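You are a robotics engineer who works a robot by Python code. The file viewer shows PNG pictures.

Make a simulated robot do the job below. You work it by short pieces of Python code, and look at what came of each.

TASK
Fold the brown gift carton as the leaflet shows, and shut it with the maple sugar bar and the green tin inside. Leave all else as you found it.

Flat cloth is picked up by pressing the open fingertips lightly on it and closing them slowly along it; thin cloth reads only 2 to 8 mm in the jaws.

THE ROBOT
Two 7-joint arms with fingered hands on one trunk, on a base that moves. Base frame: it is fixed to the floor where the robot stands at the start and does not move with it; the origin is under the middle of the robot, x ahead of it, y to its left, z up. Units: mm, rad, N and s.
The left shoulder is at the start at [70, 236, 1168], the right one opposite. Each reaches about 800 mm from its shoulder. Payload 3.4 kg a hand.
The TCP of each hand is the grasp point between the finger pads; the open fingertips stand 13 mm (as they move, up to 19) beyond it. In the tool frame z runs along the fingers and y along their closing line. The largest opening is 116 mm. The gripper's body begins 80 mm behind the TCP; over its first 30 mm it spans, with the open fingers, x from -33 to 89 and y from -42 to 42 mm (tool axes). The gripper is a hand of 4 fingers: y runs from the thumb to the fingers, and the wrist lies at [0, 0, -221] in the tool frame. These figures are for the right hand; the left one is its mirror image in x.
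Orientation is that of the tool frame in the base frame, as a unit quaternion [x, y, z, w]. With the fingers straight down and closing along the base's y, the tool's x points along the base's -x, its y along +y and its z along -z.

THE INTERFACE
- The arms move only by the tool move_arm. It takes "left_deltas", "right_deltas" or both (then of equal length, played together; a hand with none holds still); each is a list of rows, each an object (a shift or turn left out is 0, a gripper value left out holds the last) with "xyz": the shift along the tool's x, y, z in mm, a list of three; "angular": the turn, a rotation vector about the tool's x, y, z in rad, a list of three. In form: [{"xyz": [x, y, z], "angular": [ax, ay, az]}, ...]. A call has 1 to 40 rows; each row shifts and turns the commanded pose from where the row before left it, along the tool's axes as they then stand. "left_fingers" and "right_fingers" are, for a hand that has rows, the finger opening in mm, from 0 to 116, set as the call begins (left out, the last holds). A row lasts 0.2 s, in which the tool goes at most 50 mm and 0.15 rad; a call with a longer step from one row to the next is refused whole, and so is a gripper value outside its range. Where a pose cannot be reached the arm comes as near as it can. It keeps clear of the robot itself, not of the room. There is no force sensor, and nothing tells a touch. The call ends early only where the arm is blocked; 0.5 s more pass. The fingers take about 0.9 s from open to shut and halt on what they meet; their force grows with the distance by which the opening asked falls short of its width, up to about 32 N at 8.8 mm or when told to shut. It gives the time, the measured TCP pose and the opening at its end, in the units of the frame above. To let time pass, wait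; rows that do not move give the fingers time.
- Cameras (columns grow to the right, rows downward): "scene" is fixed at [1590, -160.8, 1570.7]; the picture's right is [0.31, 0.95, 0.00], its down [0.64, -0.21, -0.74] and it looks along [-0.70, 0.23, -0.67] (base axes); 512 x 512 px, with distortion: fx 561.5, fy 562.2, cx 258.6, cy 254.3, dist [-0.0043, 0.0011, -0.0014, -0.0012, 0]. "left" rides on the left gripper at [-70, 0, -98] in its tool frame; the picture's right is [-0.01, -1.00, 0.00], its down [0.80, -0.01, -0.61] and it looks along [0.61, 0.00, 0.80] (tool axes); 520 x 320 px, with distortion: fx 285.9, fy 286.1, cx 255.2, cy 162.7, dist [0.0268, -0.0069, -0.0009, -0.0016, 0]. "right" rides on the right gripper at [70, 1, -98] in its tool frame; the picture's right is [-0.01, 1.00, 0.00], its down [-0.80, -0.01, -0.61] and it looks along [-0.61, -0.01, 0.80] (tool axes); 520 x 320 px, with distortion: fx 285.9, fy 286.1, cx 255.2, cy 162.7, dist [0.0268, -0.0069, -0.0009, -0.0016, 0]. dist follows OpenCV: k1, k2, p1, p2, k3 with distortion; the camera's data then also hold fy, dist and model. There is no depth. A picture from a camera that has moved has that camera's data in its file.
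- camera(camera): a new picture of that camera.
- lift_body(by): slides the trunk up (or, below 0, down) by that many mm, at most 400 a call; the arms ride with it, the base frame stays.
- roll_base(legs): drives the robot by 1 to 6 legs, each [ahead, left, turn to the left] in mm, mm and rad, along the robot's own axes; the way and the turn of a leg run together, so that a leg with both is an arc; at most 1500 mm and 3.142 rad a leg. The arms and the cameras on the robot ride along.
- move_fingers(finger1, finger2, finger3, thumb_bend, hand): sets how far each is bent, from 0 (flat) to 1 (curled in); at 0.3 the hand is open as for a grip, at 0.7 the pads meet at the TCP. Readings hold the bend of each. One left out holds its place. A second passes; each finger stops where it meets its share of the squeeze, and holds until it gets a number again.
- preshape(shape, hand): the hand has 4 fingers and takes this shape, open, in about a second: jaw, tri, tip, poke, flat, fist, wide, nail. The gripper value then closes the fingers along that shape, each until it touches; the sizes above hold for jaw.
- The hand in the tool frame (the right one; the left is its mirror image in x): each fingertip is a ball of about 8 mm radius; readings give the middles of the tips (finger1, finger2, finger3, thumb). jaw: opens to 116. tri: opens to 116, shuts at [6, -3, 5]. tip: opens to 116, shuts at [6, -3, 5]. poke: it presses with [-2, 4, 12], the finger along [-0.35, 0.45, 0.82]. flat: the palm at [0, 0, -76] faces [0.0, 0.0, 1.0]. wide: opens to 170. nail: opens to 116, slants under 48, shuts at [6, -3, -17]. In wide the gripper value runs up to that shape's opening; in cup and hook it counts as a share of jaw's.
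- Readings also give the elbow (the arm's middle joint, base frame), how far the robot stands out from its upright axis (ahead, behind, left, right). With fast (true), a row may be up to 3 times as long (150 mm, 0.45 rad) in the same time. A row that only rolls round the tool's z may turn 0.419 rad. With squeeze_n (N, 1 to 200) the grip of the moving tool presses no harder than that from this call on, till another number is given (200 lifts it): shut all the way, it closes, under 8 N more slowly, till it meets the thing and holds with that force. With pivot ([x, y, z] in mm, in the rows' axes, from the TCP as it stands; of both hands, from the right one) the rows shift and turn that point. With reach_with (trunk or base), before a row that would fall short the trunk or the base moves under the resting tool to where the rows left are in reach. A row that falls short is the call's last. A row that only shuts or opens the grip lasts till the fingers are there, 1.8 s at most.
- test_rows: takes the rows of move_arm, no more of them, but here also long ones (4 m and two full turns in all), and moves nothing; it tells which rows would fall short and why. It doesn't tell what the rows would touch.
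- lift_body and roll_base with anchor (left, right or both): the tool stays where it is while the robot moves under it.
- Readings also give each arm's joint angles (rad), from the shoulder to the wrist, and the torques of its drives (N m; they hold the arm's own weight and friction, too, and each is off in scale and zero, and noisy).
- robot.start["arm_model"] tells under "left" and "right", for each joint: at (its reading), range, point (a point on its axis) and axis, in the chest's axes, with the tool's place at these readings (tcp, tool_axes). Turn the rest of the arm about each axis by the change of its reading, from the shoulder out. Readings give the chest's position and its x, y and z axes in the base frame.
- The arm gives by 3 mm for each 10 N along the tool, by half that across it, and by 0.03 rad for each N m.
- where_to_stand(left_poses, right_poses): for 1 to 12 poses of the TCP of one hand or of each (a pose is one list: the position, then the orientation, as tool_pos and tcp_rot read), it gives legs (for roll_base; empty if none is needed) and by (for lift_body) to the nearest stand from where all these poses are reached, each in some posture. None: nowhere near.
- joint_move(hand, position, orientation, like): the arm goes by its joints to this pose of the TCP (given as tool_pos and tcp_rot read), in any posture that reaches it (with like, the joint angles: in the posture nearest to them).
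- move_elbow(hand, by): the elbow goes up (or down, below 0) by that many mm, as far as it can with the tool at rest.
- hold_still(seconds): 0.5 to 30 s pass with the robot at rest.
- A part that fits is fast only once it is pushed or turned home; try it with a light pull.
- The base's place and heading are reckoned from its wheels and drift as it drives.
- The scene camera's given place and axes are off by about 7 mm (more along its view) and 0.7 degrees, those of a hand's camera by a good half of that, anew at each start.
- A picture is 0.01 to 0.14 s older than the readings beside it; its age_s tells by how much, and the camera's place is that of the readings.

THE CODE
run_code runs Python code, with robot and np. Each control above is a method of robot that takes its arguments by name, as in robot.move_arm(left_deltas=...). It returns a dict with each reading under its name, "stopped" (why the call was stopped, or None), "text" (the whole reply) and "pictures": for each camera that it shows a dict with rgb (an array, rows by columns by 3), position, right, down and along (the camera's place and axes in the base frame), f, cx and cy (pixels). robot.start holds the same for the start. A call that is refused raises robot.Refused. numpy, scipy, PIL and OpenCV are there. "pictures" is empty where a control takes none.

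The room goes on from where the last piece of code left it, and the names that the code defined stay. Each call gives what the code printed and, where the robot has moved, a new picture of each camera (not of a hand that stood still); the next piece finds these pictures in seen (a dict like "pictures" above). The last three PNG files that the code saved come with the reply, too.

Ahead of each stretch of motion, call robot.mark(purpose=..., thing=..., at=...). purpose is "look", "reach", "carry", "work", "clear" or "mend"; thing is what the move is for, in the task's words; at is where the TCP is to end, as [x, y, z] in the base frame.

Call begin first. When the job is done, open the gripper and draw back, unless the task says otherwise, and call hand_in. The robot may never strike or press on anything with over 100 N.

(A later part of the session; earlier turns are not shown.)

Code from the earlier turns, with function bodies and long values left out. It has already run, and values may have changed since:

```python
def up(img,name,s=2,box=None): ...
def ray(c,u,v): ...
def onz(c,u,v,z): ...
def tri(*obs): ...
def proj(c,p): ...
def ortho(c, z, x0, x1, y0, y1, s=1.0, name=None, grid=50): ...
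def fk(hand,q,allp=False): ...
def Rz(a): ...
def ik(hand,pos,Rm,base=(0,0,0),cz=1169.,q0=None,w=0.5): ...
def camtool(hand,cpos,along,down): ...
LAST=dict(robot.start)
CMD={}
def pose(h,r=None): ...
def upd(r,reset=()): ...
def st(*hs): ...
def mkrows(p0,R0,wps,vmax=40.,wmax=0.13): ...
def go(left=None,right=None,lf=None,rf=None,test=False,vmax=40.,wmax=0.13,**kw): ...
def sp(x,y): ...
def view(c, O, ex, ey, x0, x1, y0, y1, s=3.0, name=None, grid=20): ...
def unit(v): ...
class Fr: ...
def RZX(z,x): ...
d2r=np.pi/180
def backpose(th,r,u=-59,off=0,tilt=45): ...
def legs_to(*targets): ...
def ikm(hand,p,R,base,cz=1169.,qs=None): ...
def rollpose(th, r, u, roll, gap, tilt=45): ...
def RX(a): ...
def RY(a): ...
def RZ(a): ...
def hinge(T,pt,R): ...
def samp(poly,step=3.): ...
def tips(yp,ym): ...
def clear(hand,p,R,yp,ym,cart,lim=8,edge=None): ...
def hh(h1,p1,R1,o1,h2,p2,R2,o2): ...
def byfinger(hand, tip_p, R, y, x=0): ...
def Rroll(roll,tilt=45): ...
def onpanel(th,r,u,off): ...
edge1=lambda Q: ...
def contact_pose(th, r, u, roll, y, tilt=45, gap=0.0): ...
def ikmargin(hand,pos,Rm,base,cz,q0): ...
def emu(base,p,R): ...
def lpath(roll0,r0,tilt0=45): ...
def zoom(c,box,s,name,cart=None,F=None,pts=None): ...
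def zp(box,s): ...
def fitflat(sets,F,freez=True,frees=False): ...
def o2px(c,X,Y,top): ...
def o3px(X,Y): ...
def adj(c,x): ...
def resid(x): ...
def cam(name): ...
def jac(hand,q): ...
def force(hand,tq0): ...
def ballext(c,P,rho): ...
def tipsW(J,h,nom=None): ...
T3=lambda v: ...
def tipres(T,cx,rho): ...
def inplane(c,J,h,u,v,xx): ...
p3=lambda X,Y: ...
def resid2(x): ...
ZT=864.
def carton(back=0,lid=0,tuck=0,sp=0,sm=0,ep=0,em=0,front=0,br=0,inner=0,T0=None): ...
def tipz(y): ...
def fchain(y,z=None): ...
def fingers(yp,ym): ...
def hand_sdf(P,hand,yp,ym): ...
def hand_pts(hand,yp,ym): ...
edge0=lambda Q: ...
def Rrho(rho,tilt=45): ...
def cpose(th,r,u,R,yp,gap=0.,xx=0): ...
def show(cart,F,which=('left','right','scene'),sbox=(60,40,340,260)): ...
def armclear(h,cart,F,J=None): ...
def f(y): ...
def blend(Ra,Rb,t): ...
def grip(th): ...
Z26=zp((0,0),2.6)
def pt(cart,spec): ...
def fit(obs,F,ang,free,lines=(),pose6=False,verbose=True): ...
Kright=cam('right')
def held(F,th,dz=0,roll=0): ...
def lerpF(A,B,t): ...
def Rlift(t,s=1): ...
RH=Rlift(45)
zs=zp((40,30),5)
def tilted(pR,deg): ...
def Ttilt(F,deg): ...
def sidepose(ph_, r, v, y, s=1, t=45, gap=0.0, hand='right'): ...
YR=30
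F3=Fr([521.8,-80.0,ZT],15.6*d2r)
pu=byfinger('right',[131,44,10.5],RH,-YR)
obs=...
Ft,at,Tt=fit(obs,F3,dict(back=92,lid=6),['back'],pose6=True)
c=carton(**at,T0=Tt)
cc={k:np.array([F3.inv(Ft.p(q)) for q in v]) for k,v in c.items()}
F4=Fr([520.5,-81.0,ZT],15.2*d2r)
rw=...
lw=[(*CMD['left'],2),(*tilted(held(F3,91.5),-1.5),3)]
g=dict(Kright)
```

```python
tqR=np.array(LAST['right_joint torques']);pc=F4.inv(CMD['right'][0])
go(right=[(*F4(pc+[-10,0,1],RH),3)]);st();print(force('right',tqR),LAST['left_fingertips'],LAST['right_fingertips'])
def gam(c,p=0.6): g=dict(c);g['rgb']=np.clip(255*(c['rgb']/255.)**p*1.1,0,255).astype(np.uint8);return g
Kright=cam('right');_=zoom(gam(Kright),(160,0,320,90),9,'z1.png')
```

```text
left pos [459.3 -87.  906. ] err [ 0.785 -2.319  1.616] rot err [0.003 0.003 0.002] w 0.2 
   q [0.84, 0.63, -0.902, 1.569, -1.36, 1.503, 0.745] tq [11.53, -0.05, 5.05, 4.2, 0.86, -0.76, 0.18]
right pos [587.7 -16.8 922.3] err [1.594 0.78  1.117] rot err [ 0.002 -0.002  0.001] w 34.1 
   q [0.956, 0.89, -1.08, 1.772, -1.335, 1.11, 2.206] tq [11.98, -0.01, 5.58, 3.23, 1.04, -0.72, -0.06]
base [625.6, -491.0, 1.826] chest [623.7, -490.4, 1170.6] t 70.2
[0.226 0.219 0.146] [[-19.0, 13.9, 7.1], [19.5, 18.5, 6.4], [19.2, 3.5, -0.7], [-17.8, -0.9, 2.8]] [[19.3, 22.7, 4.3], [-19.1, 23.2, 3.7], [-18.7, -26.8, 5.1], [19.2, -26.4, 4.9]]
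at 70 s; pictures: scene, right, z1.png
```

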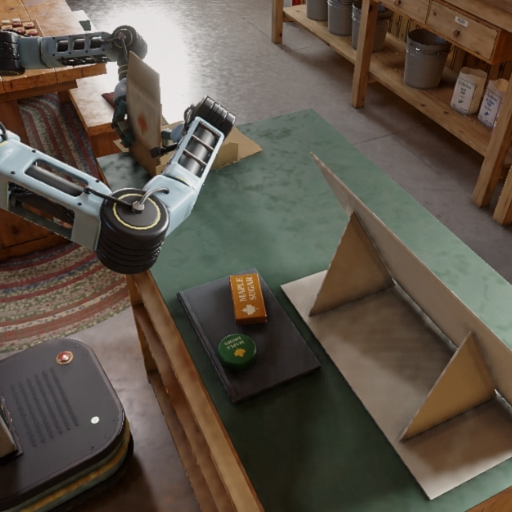

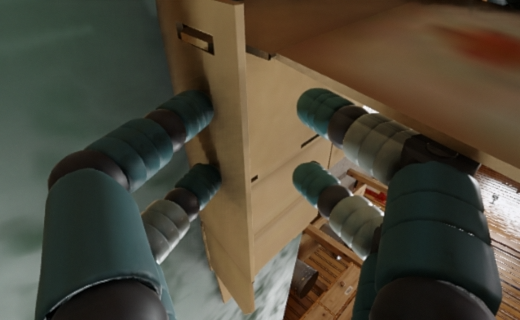

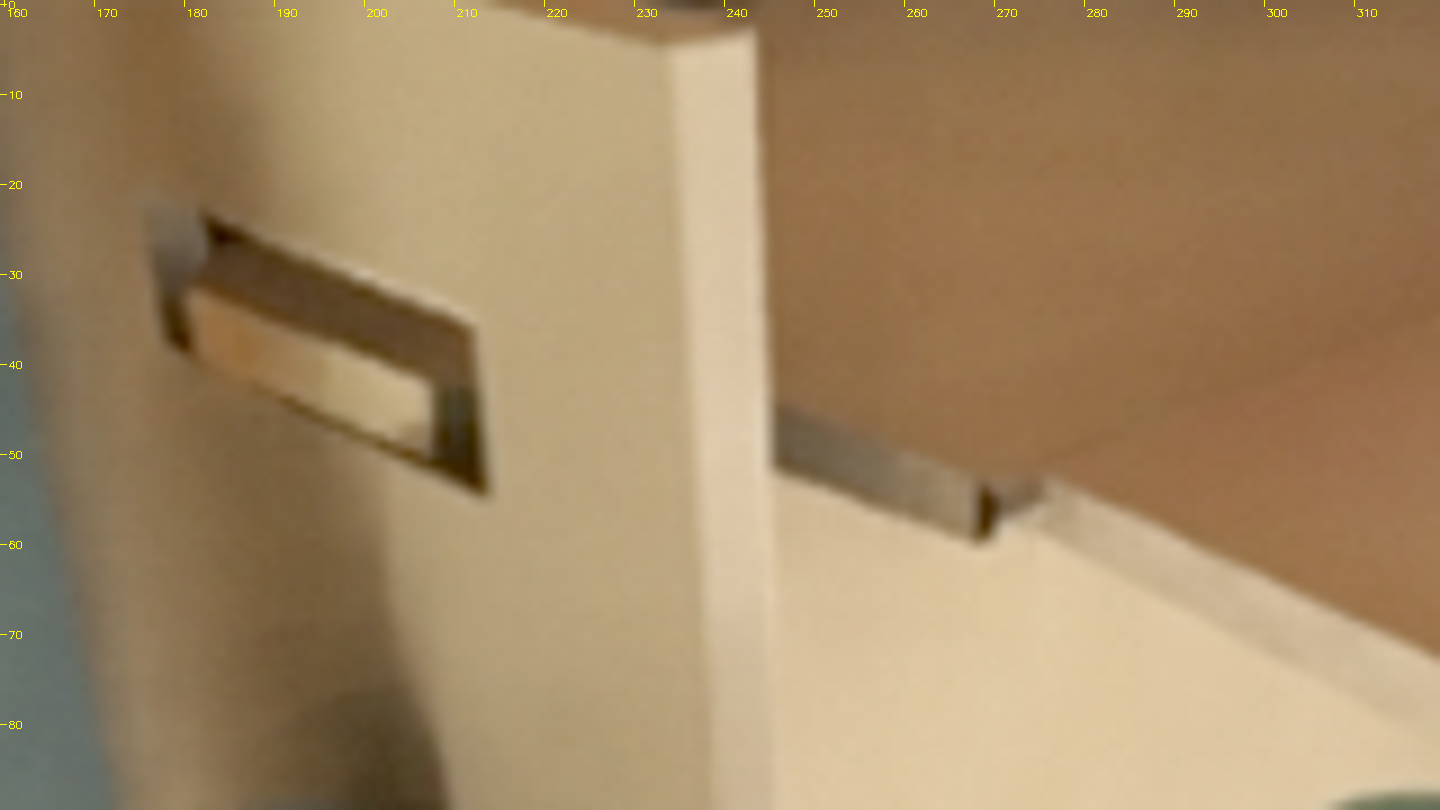

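```python
pc=F4.inv(CMD['right'][0])
go(right=[(*F4(pc+[-6,0,0],RH),2)]);st();print(force('right',tqR),LAST['left_fingertips'],LAST['right_fingertips'])
Kright=cam('right');_=zoom(gam(Kright),(160,0,320,90),9,'z1.png')
```

```text
left pos [459.2 -87.1 905.9] err [ 0.685 -2.419  1.516] rot err [0.003 0.003 0.002] w 0.1 
   q [0.84, 0.63, -0.902, 1.569, -1.36, 1.503, 0.745] tq [11.57, -0.26, 5.21, 4.33, 0.96, -0.82, 0.17]
right pos [581.7 -17.2 921.2] err [1.384 1.953 0.017] rot err [ 0.004 -0.003  0.002] w 34.5 
   q [0.96, 0.876, -1.086, 1.772, -1.347, 1.105, 2.22] tq [11.61, -0.32, 5.42, 3.73, 0.98, -0.82, 0.01]
base [625.6, -491.0, 1.826] chest [623.6, -490.4, 1170.6] t 71.0
[1.396 0.249 0.945] [[-19.0, 13.9, 7.1], [19.5, 18.5, 6.4], [19.2, 3.5, -0.7], [-17.8, -0.9, 2.8]] [[19.3, 22.7, 4.3], [-19.1, 23.2, 3.7], [-18.4, -27.6, 4.1], [19.2, -26.4, 4.9]]
at 71 s; pictures: scene, right, z1.png
```

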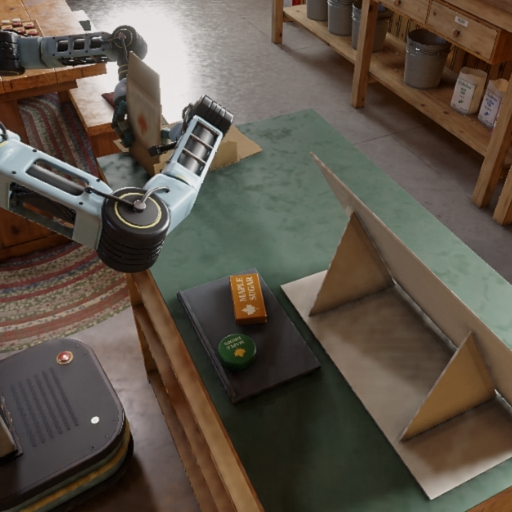

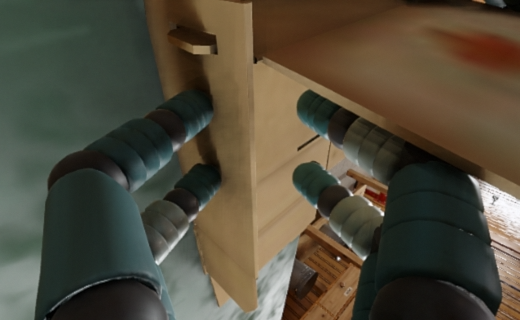

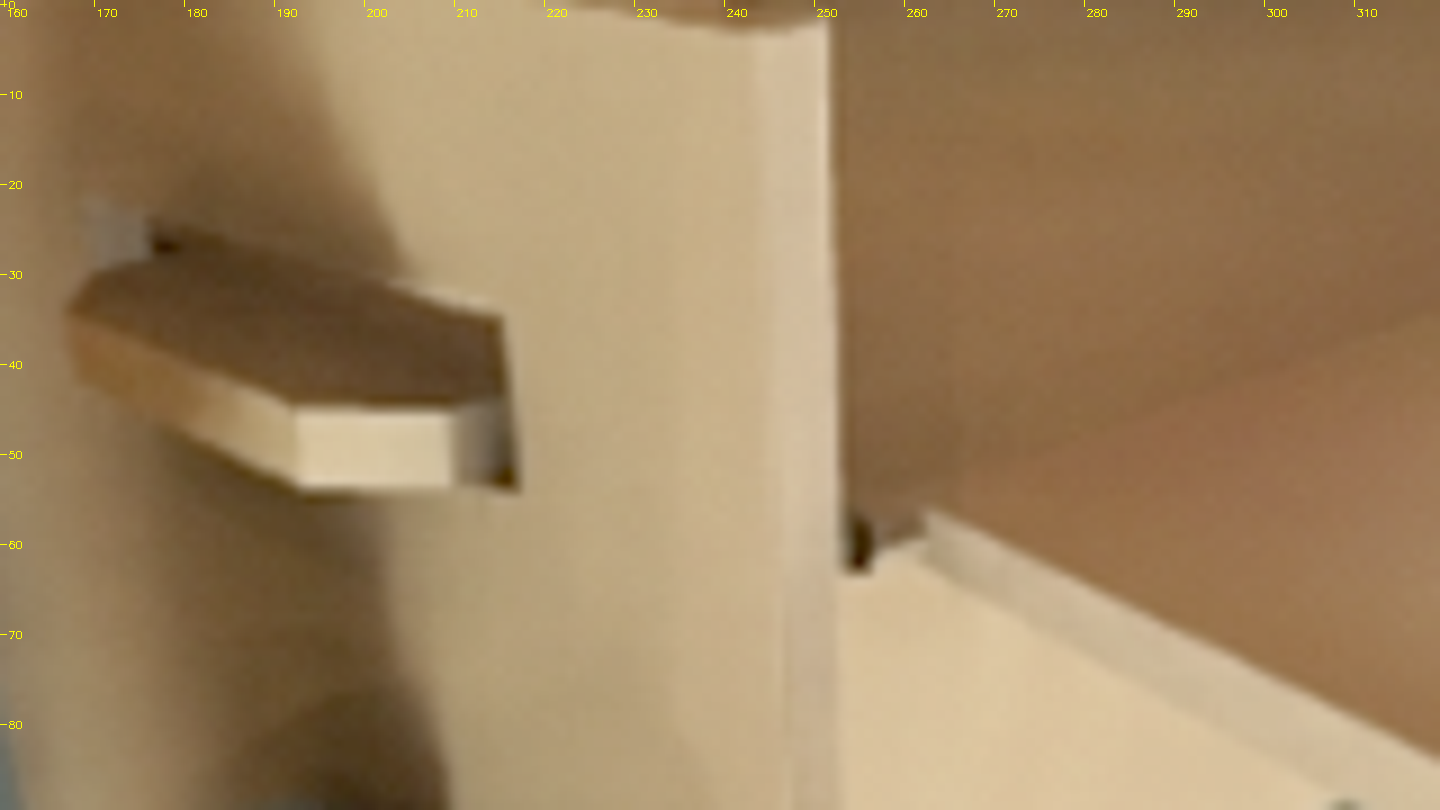

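```python
Kscene=cam('scene');Kleft=cam('left')
print([F4.inv(t) for t in tipsW(LAST,'right')]);print([F4.inv(t) for t in tipsW(LAST,'left')])
def Rdep(t,s=1): return Rlift(t,s)
RG=Rdep(60);pgR=np.array([95.5,38,41.])
print(clear('right',pgR,RG,25,25,carton(back=91,lid=7,sp=90),8))
print(clear('right',pgR,RG,17.5,-2,carton(back=91,lid=7,sp=90),8))
show(carton(back=91,lid=7,sp=90),F4,('left','right'))
```

```text
[array([56.691, 26.144, 70.089]), array([56.675, 64.542, 70.974]), array([92.443, 64.021, 34.896]), array([91.11 , 26.418, 35.068])]
[array([-72.054,  -7.656,  29.305]), array([-44.249,  -6.64 ,  56.318]), array([-47.265,   9.679,  56.011]), array([-72.147,   7.757,  28.123])]
['f+a/lid 0.2', 'f+a/sidep 4.8', 'f+b/sidep 4.8']
['f+a/lid 0.8', 'f+a/sidep -0.7', 'f+b/sidep -0.7', 'f-a/sidep -2.4', 'f-b/sidep -2.5']
at 71 s; pictures: zleft.png, zright.png
```

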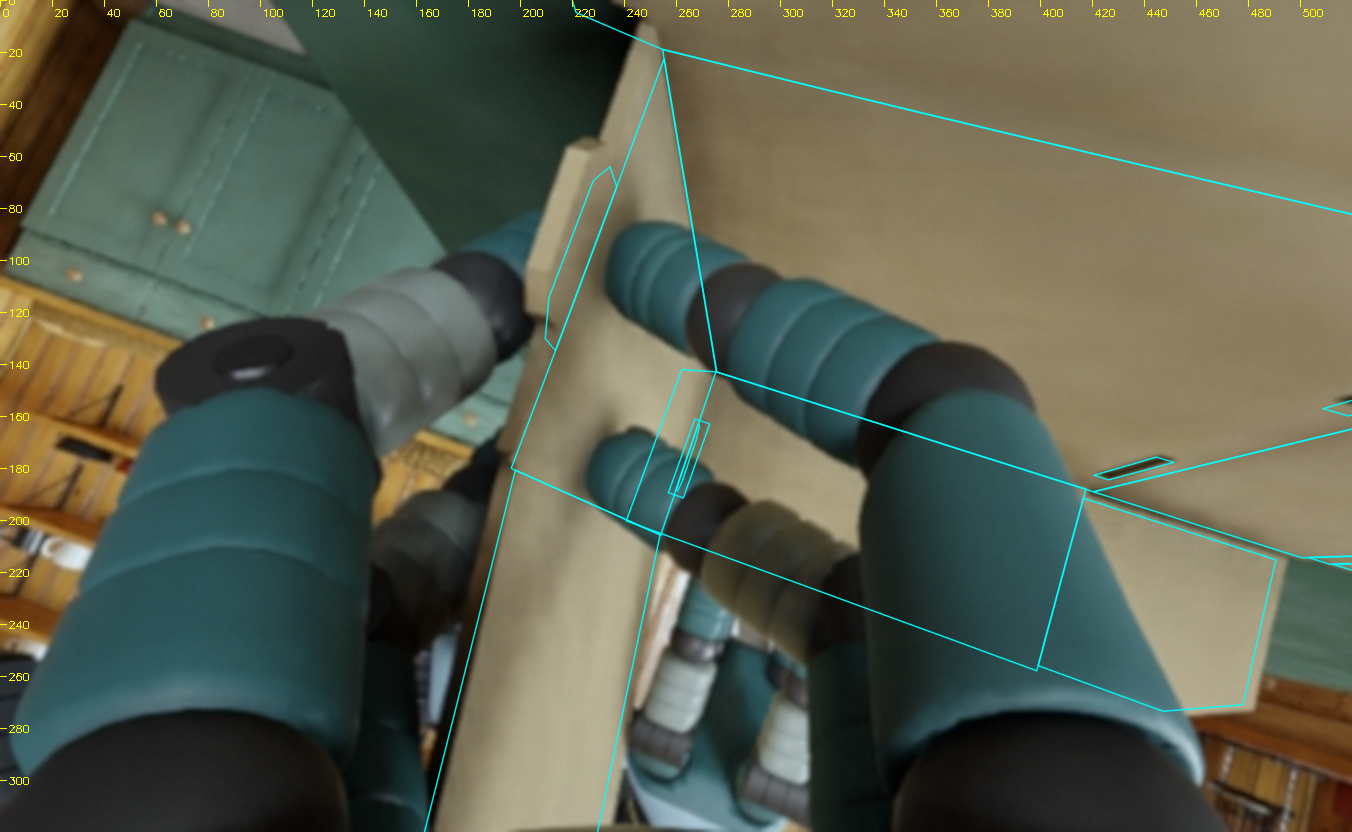

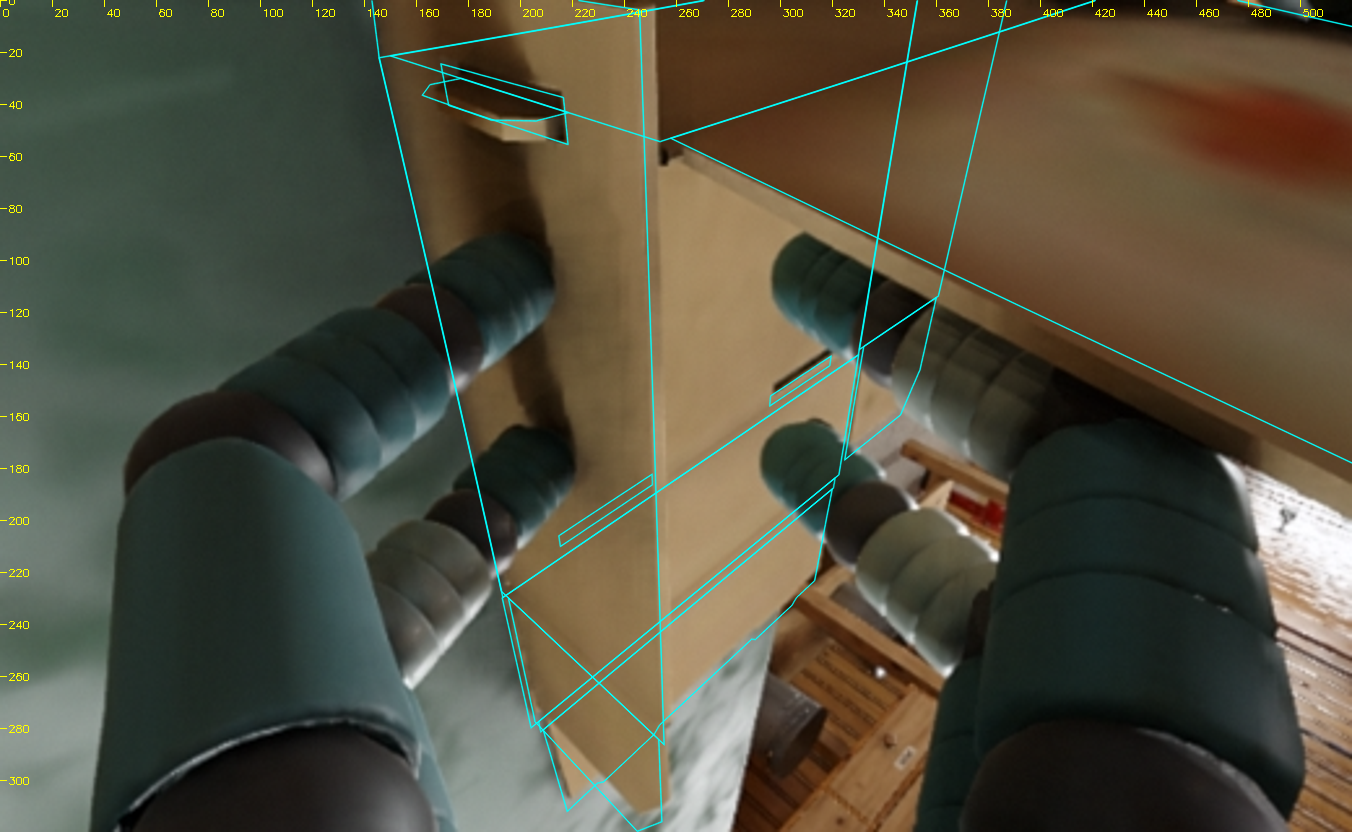

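```python
pgR=np.array([92.,45,41.])
robot.mark(purpose='reach',thing='carton right side wall',at=[float(x) for x in F4.p(pgR)])
go(right=[(*F4(pgR,RG),3)]);st('right');print(LAST['right_fingertips'],[F4.inv(t) for t in tipsW(LAST,'right')])
show(carton(back=92,lid=6,sp=90),F4,('right',))
```

```text
right pos [598.2 -12.5 905.9] err [0.717 0.953 0.9  ] rot err [-0.     0.006  0.006] w 33.5 
   q [1.079, 0.833, -1.183, 1.778, -1.532, 1.248, 2.379] tq [12.18, 0.85, 5.56, 1.65, 0.33, -0.39, -0.02]
base [625.6, -491.0, 1.826] chest [623.4, -490.4, 1170.6] t 72.1
[[19.3, 22.7, 4.3], [-19.1, 23.2, 3.7], [-18.9, -25.9, 3.7], [18.9, -26.6, 4.6]] [array([71.296, 26.288, 49.625]), array([70.935, 64.685, 50.456]), array([113.311,  64.781,  25.654]), array([113.689,  26.985,  24.463])]
at 72 s; pictures: scene, right, zright.png
```

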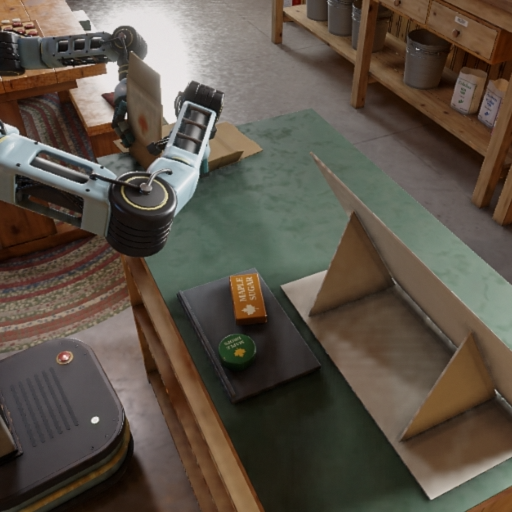

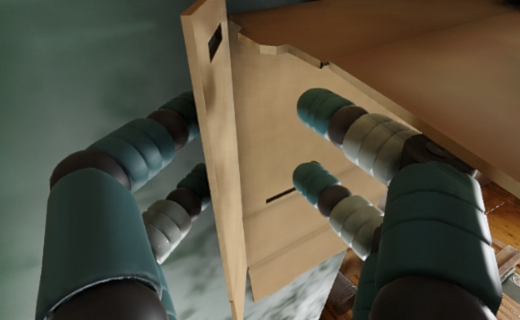

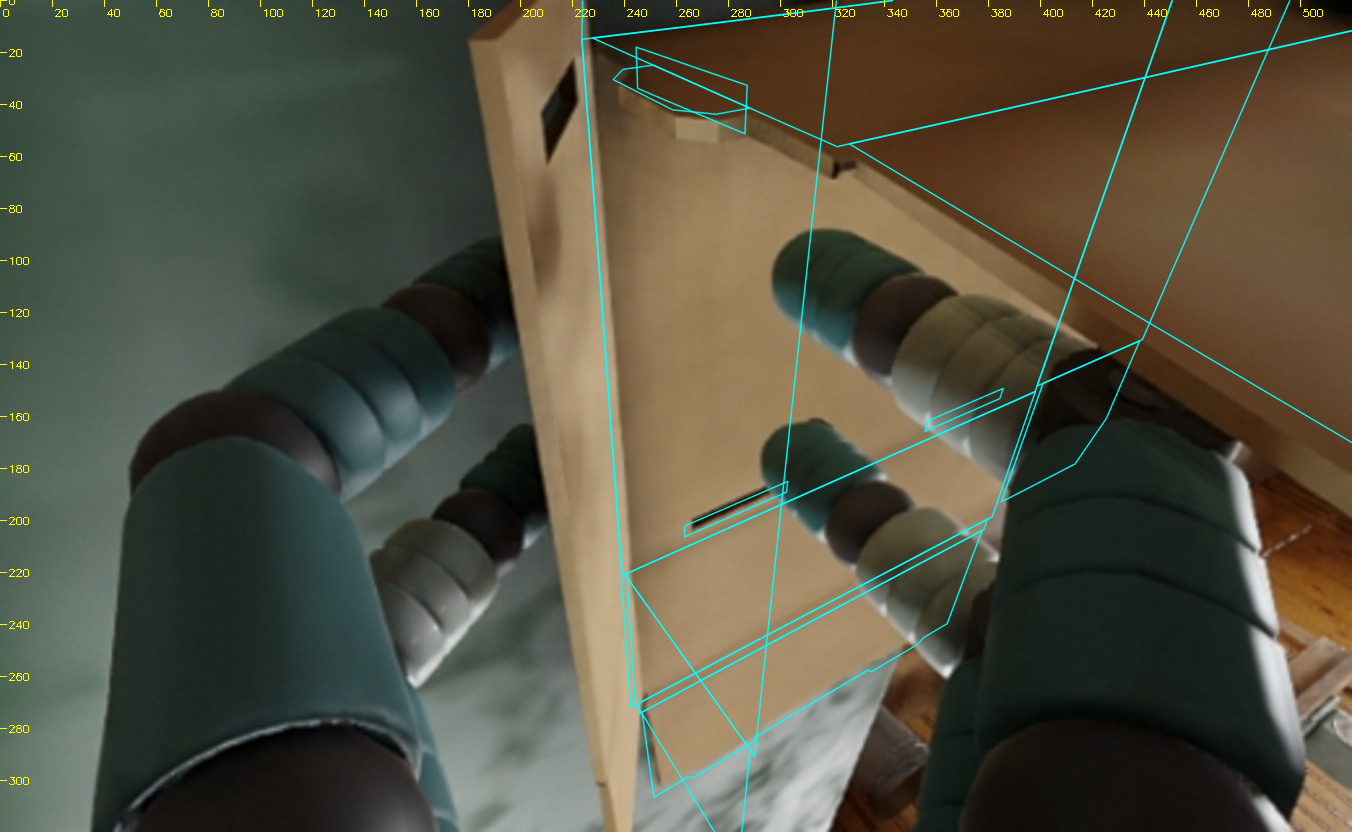

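```python
obs=[(Kright,('sidep',2),Z26(497,40)),(Kright,('slotp',2),Z26(547,163)),(Kright,('slotp',3),Z26(577,100)),(Kright,('slotp',1),Z26(541,115)),(Kright,('slotp',0),Z26(574,60)),(Kright,('sidep',3),Z26(609,783)),(Kright,('fslot1',1,2),Z26(693,525)),(Kright,('back',2),Z26(835,177)),(Kright,('inner',2),Z26(661,782)),(Kright,('front',2),Z26(645,694))]
F5,ang=fit(obs,F4,dict(back=92,lid=6,sp=55),['back','sp'])
p,R=pose('right');print(clear('right',F5.inv(p),F5.R.T@R,23,26,carton(**ang),8))
_=zoom(gam(Kright),(170,0,350,90),8,'z1.png',carton(**ang),F5)
```

```text
O [519.608 -82.106 864.   ] deg 16.46 {'back': 94.6, 'lid': 6.0, 'sp': 57.5}  res [ 0.1 -1.4 -0.3  0.3 -0.3  0.3 -0.5 -0.1 -0.8 -0.1  1.6  3.   1.1  0.9  1.9  0.2  3.1  2.5  0.   2.7]
['f+a/lid 0.7', 'f-a/sidep 3.3', 'f-b/sidep 3.7']
at 72 s; pictures: z1.png
```

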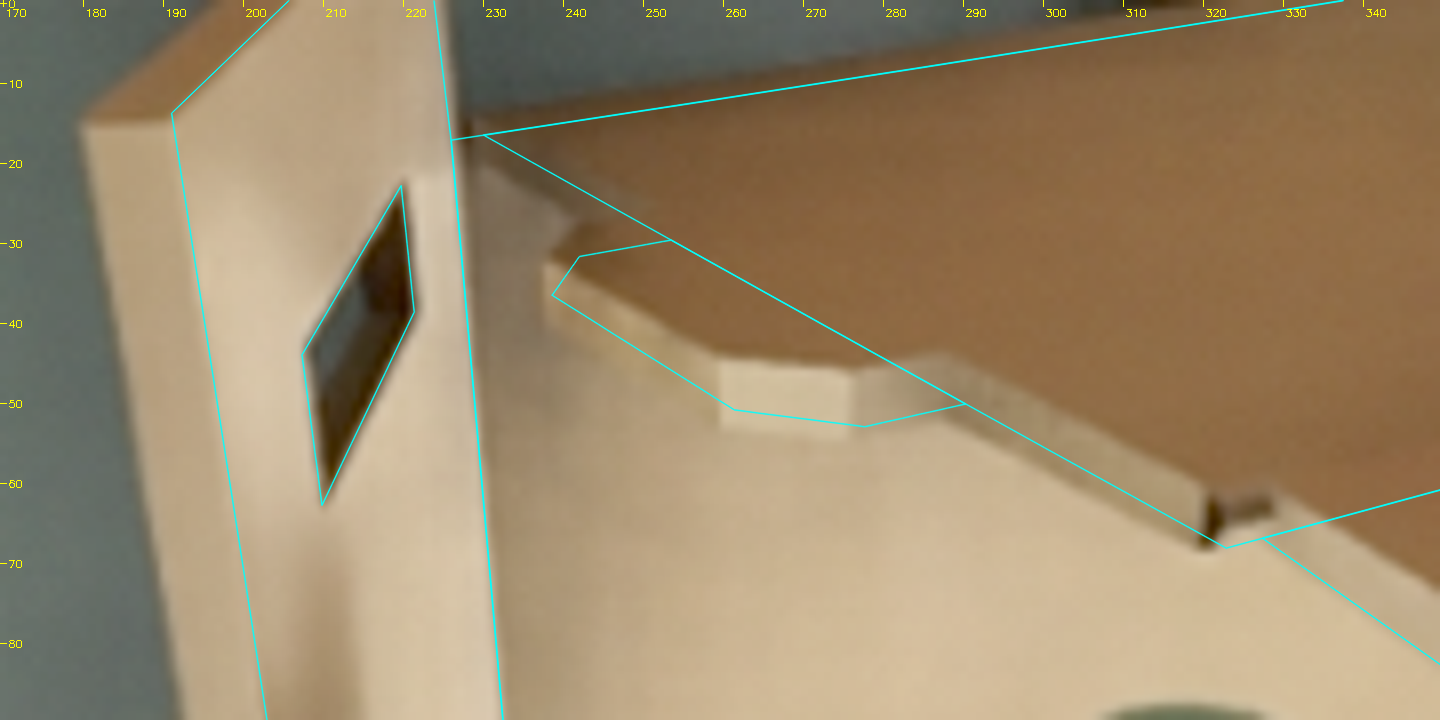

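```python
robot.mark(purpose='mend',thing='carton right side wall',at=[float(x) for x in F4.p(70,47,57)])
go(right=[(*F4([86,47,53],Rdep(52)),2),(*F4([77,47,57],RH),2)]);tqR=np.array(LAST['right_joint torques']);tqL=np.array(LAST['left_joint torques'])
Kright=cam('right');_=zoom(gam(Kright),(160,0,320,90),9,'z1.png')
go(right=[(*F4([70,47,57],RH),3)]);st();print(force('right',tqR),force('left',tqL),LAST['left_fingertips'],LAST['right_fingertips'])
Kright=cam('right');_=zoom(gam(Kright),(160,0,320,90),9,'z2.png')
```

```text
left pos [459.2 -87.3 905.3] err [ 0.685 -2.619  0.916] rot err [ 0.003 -0.004  0.   ] w 0.2 
   q [0.838, 0.632, -0.899, 1.569, -1.356, 1.503, 0.742] tq [11.22, -0.56, 4.72, 4.53, 0.91, -0.94, 0.17]
right pos [576.2 -14.6 920.7] err [ 0.472  2.691 -0.3  ] rot err [ 0.006 -0.002 -0.004] w 37.8 
   q [0.963, 0.859, -1.089, 1.756, -1.356, 1.103, 2.224] tq [12.18, -1.48, 5.72, 4.12, 1.4, -1.02, 0.01]
base [625.6, -491.0, 1.826] chest [623.5, -490.4, 1170.6] t 74.5
[3.805 1.526 0.406] [-2.128 -1.398 -0.556] [[-19.0, 13.9, 7.1], [19.5, 18.5, 6.4], [19.2, 3.5, -0.7], [-17.8, -0.9, 2.8]] [[19.3, 22.7, 4.3], [-19.1, 23.2, 3.7], [-18.6, -27.5, 4.9], [18.7, -29.6, 4.6]]
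at 75 s; pictures: scene, right, z1.png, z2.png
```

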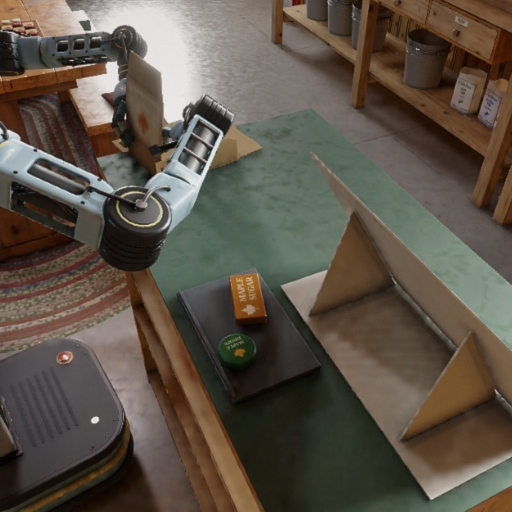

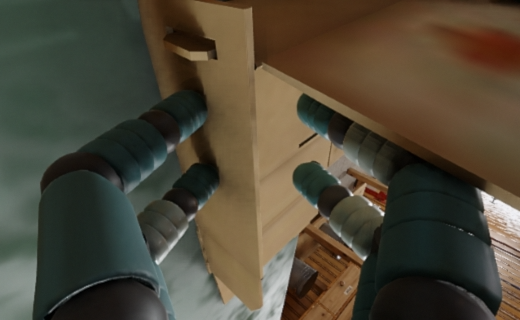

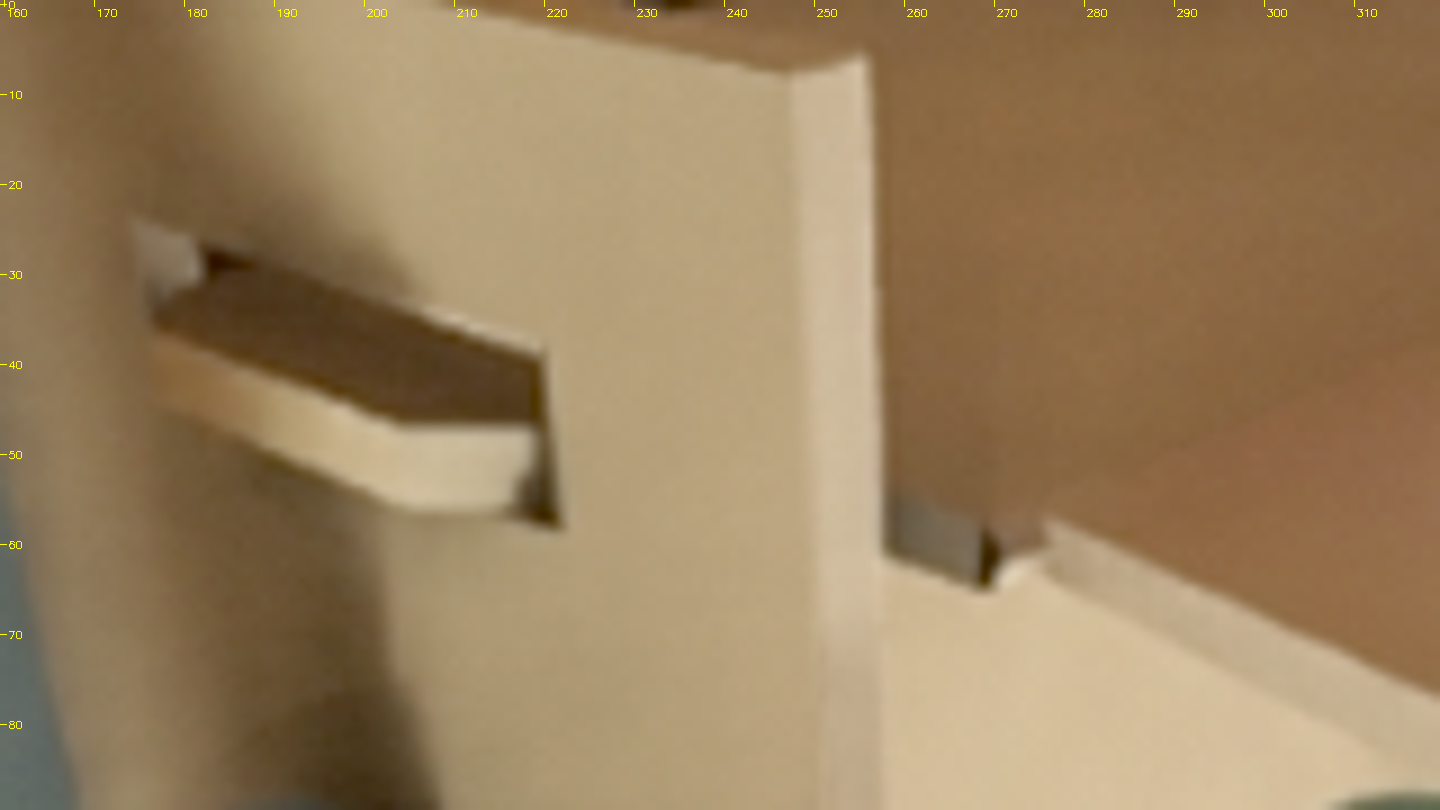

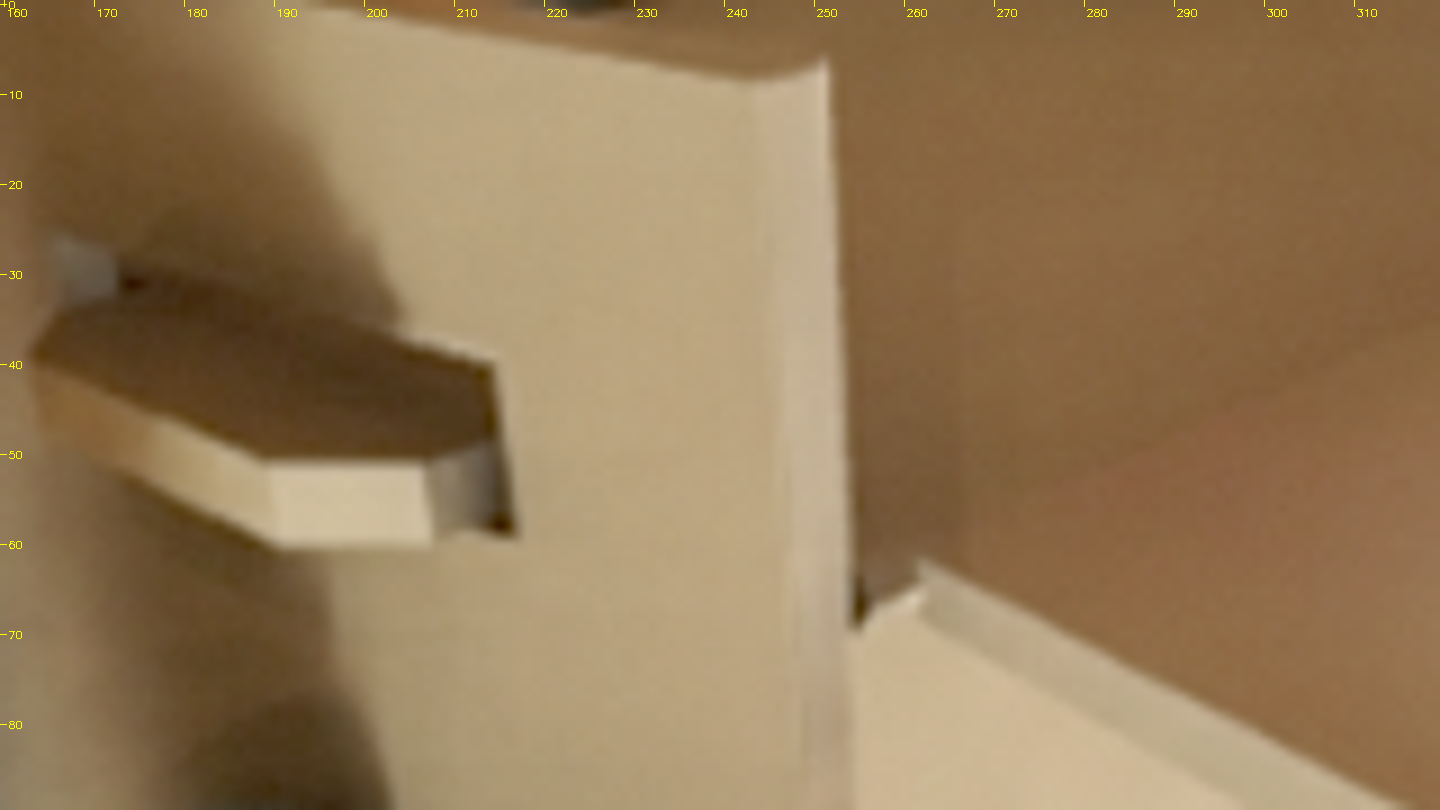

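```python
go(right=[(*F4([66,45,57],RH),2)]);print(force('right',tqR),force('left',tqL),LAST['right_fingertips'])
Kright=cam('right');_=zoom(gam(Kright),(160,0,320,90),9,'z1.png')
go(right=[(*F4([81,46,57],RH),3)]);st();print(force('right',tqR),force('left',tqL),LAST['left_fingertips'],LAST['right_fingertips'])
Kright=cam('right');_=zoom(gam(Kright),(160,0,320,90),9,'z2.png')
```

```text
[6.614 3.485 0.064] [-4.273 -3.113 -0.387] [[19.3, 22.7, 4.3], [-19.1, 23.2, 3.7], [-18.5, -29.4, 5.0], [18.9, -30.0, 5.5]]
left pos [458.9 -85.1 906.5] err [ 0.385 -0.419  2.116] rot err [ 0.003 -0.004  0.   ] w 0.2 
   q [0.838, 0.628, -0.901, 1.569, -1.358, 1.501, 0.744] tq [10.5, 0.69, 4.9, 3.79, 0.59, -0.31, 0.17]
right pos [587.3 -15.6 922. ] err [ 0.694 -0.228  1.   ] rot err [ 0.003  0.001 -0.001] w 36.1 
   q [0.953, 0.888, -1.077, 1.766, -1.335, 1.107, 2.203] tq [11.56, 1.77, 6.19, 2.85, 0.86, -0.55, -0.07]
base [625.6, -491.0, 1.826] chest [623.7, -490.4, 1170.6] t 76.3
[-2.059  0.147  0.183] [ 0.897  0.261 -0.076] [[-19.0, 13.9, 7.1], [19.5, 18.5, 6.4], [19.2, 3.5, -0.7], [-18.6, -1.3, 3.3]] [[19.3, 22.7, 4.3], [-19.1, 23.2, 3.7], [-18.8, -27.0, 5.3], [19.0, -27.0, 4.2]]
at 76 s; pictures: scene, right, z1.png, z2.png
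```

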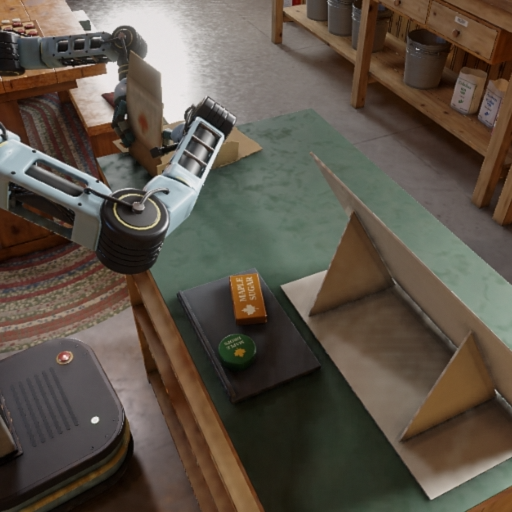

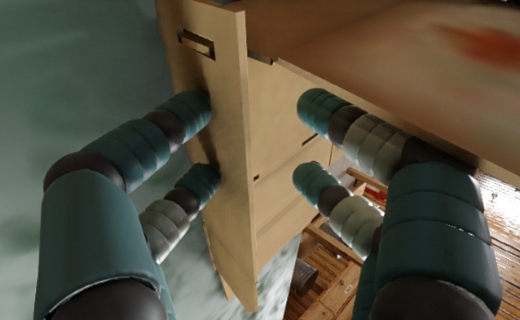

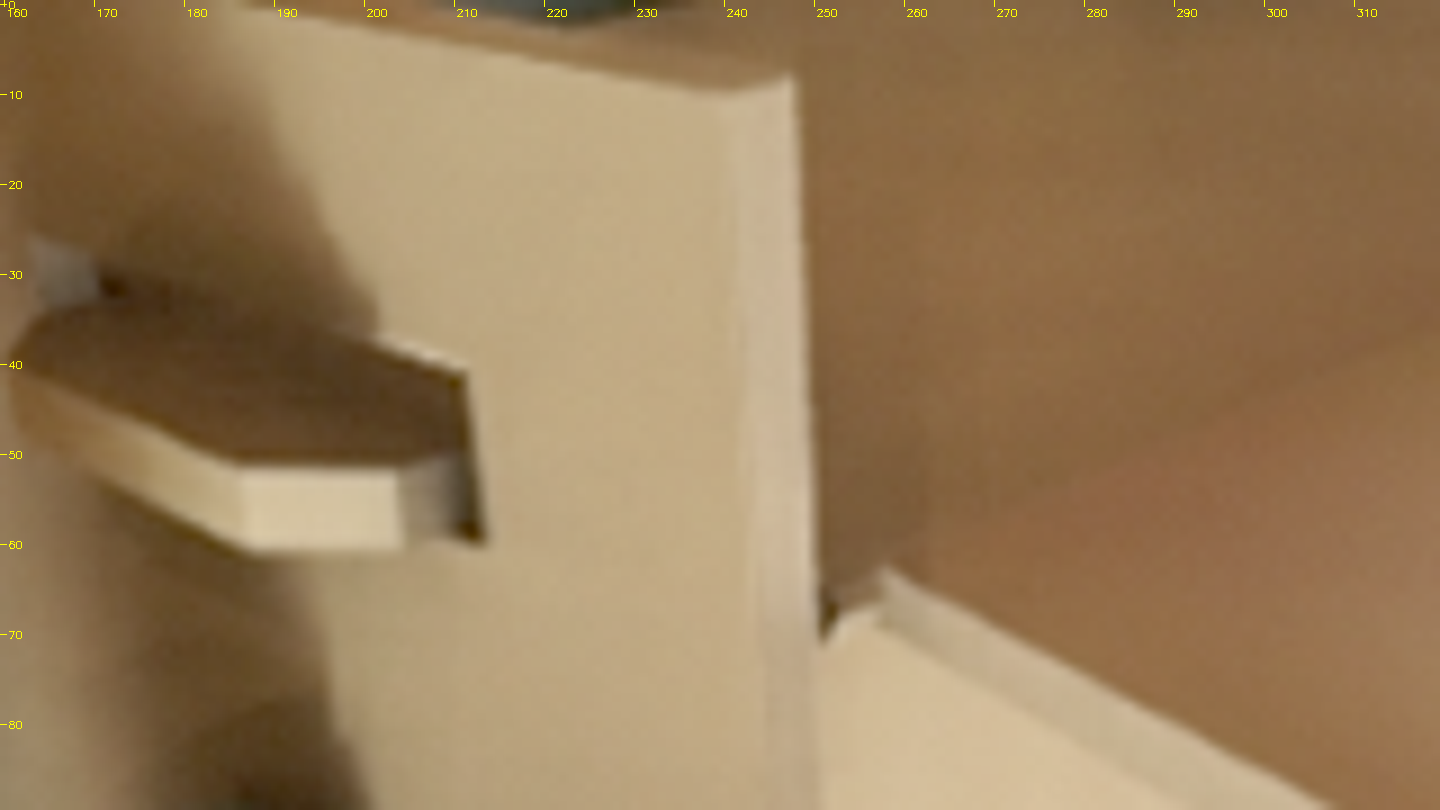

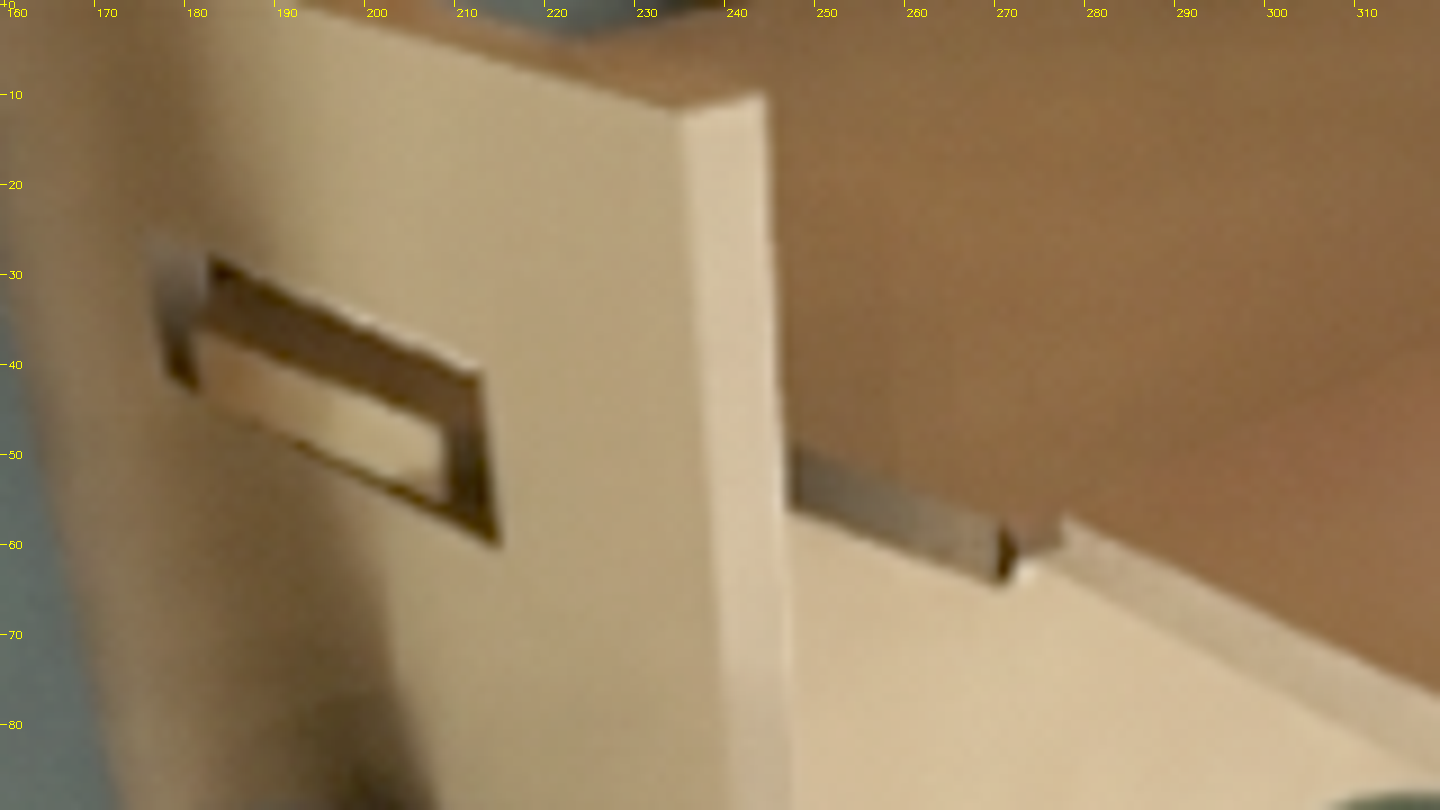

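```python
go(right=[(*F4([70,47,57],RH),2)],left=[(*CMD['left'],2),(*tilted(held(F3,88.5),-1.5),2)])
Kright=cam('right');_=zoom(gam(Kright),(160,0,320,90),9,'z1.png');print(force('right',tqR),force('left',tqL))
go(left=[(*tilted(held(F3,85.5),-1.5),2)])
Kright=cam('right');_=zoom(gam(Kright),(160,0,320,90),9,'z2.png');print(force('right',tqR),force('left',tqL));st()
```

```text
[3.48  1.14  1.296] [-2.826 -1.636 -0.492]
[1.888 1.143 0.962] [-2.466 -1.987  0.006]
left pos [460.4 -90.7 907. ] err [ 0.654 -1.714  1.54 ] rot err [-0.002 -0.001 -0.006] w 0.2 
   q [0.813, 0.679, -0.894, 1.676, -1.408, 1.442, 0.733] tq [11.03, -0.91, 4.92, 4.19, 0.78, -1.01, 0.1]
right pos [576.6 -15.3 919.1] err [ 0.872  1.991 -1.9  ] rot err [ 0.005 -0.004  0.   ] w 37.0 
   q [0.963, 0.859, -1.089, 1.759, -1.356, 1.103, 2.225] tq [11.32, -0.05, 5.76, 3.9, 1.19, -0.87, 0.0]
base [625.6, -491.0, 1.826] chest [623.6, -490.3, 1170.6] t 78.6
at 79 s; pictures: scene, right, left, z1.png, z2.png
```

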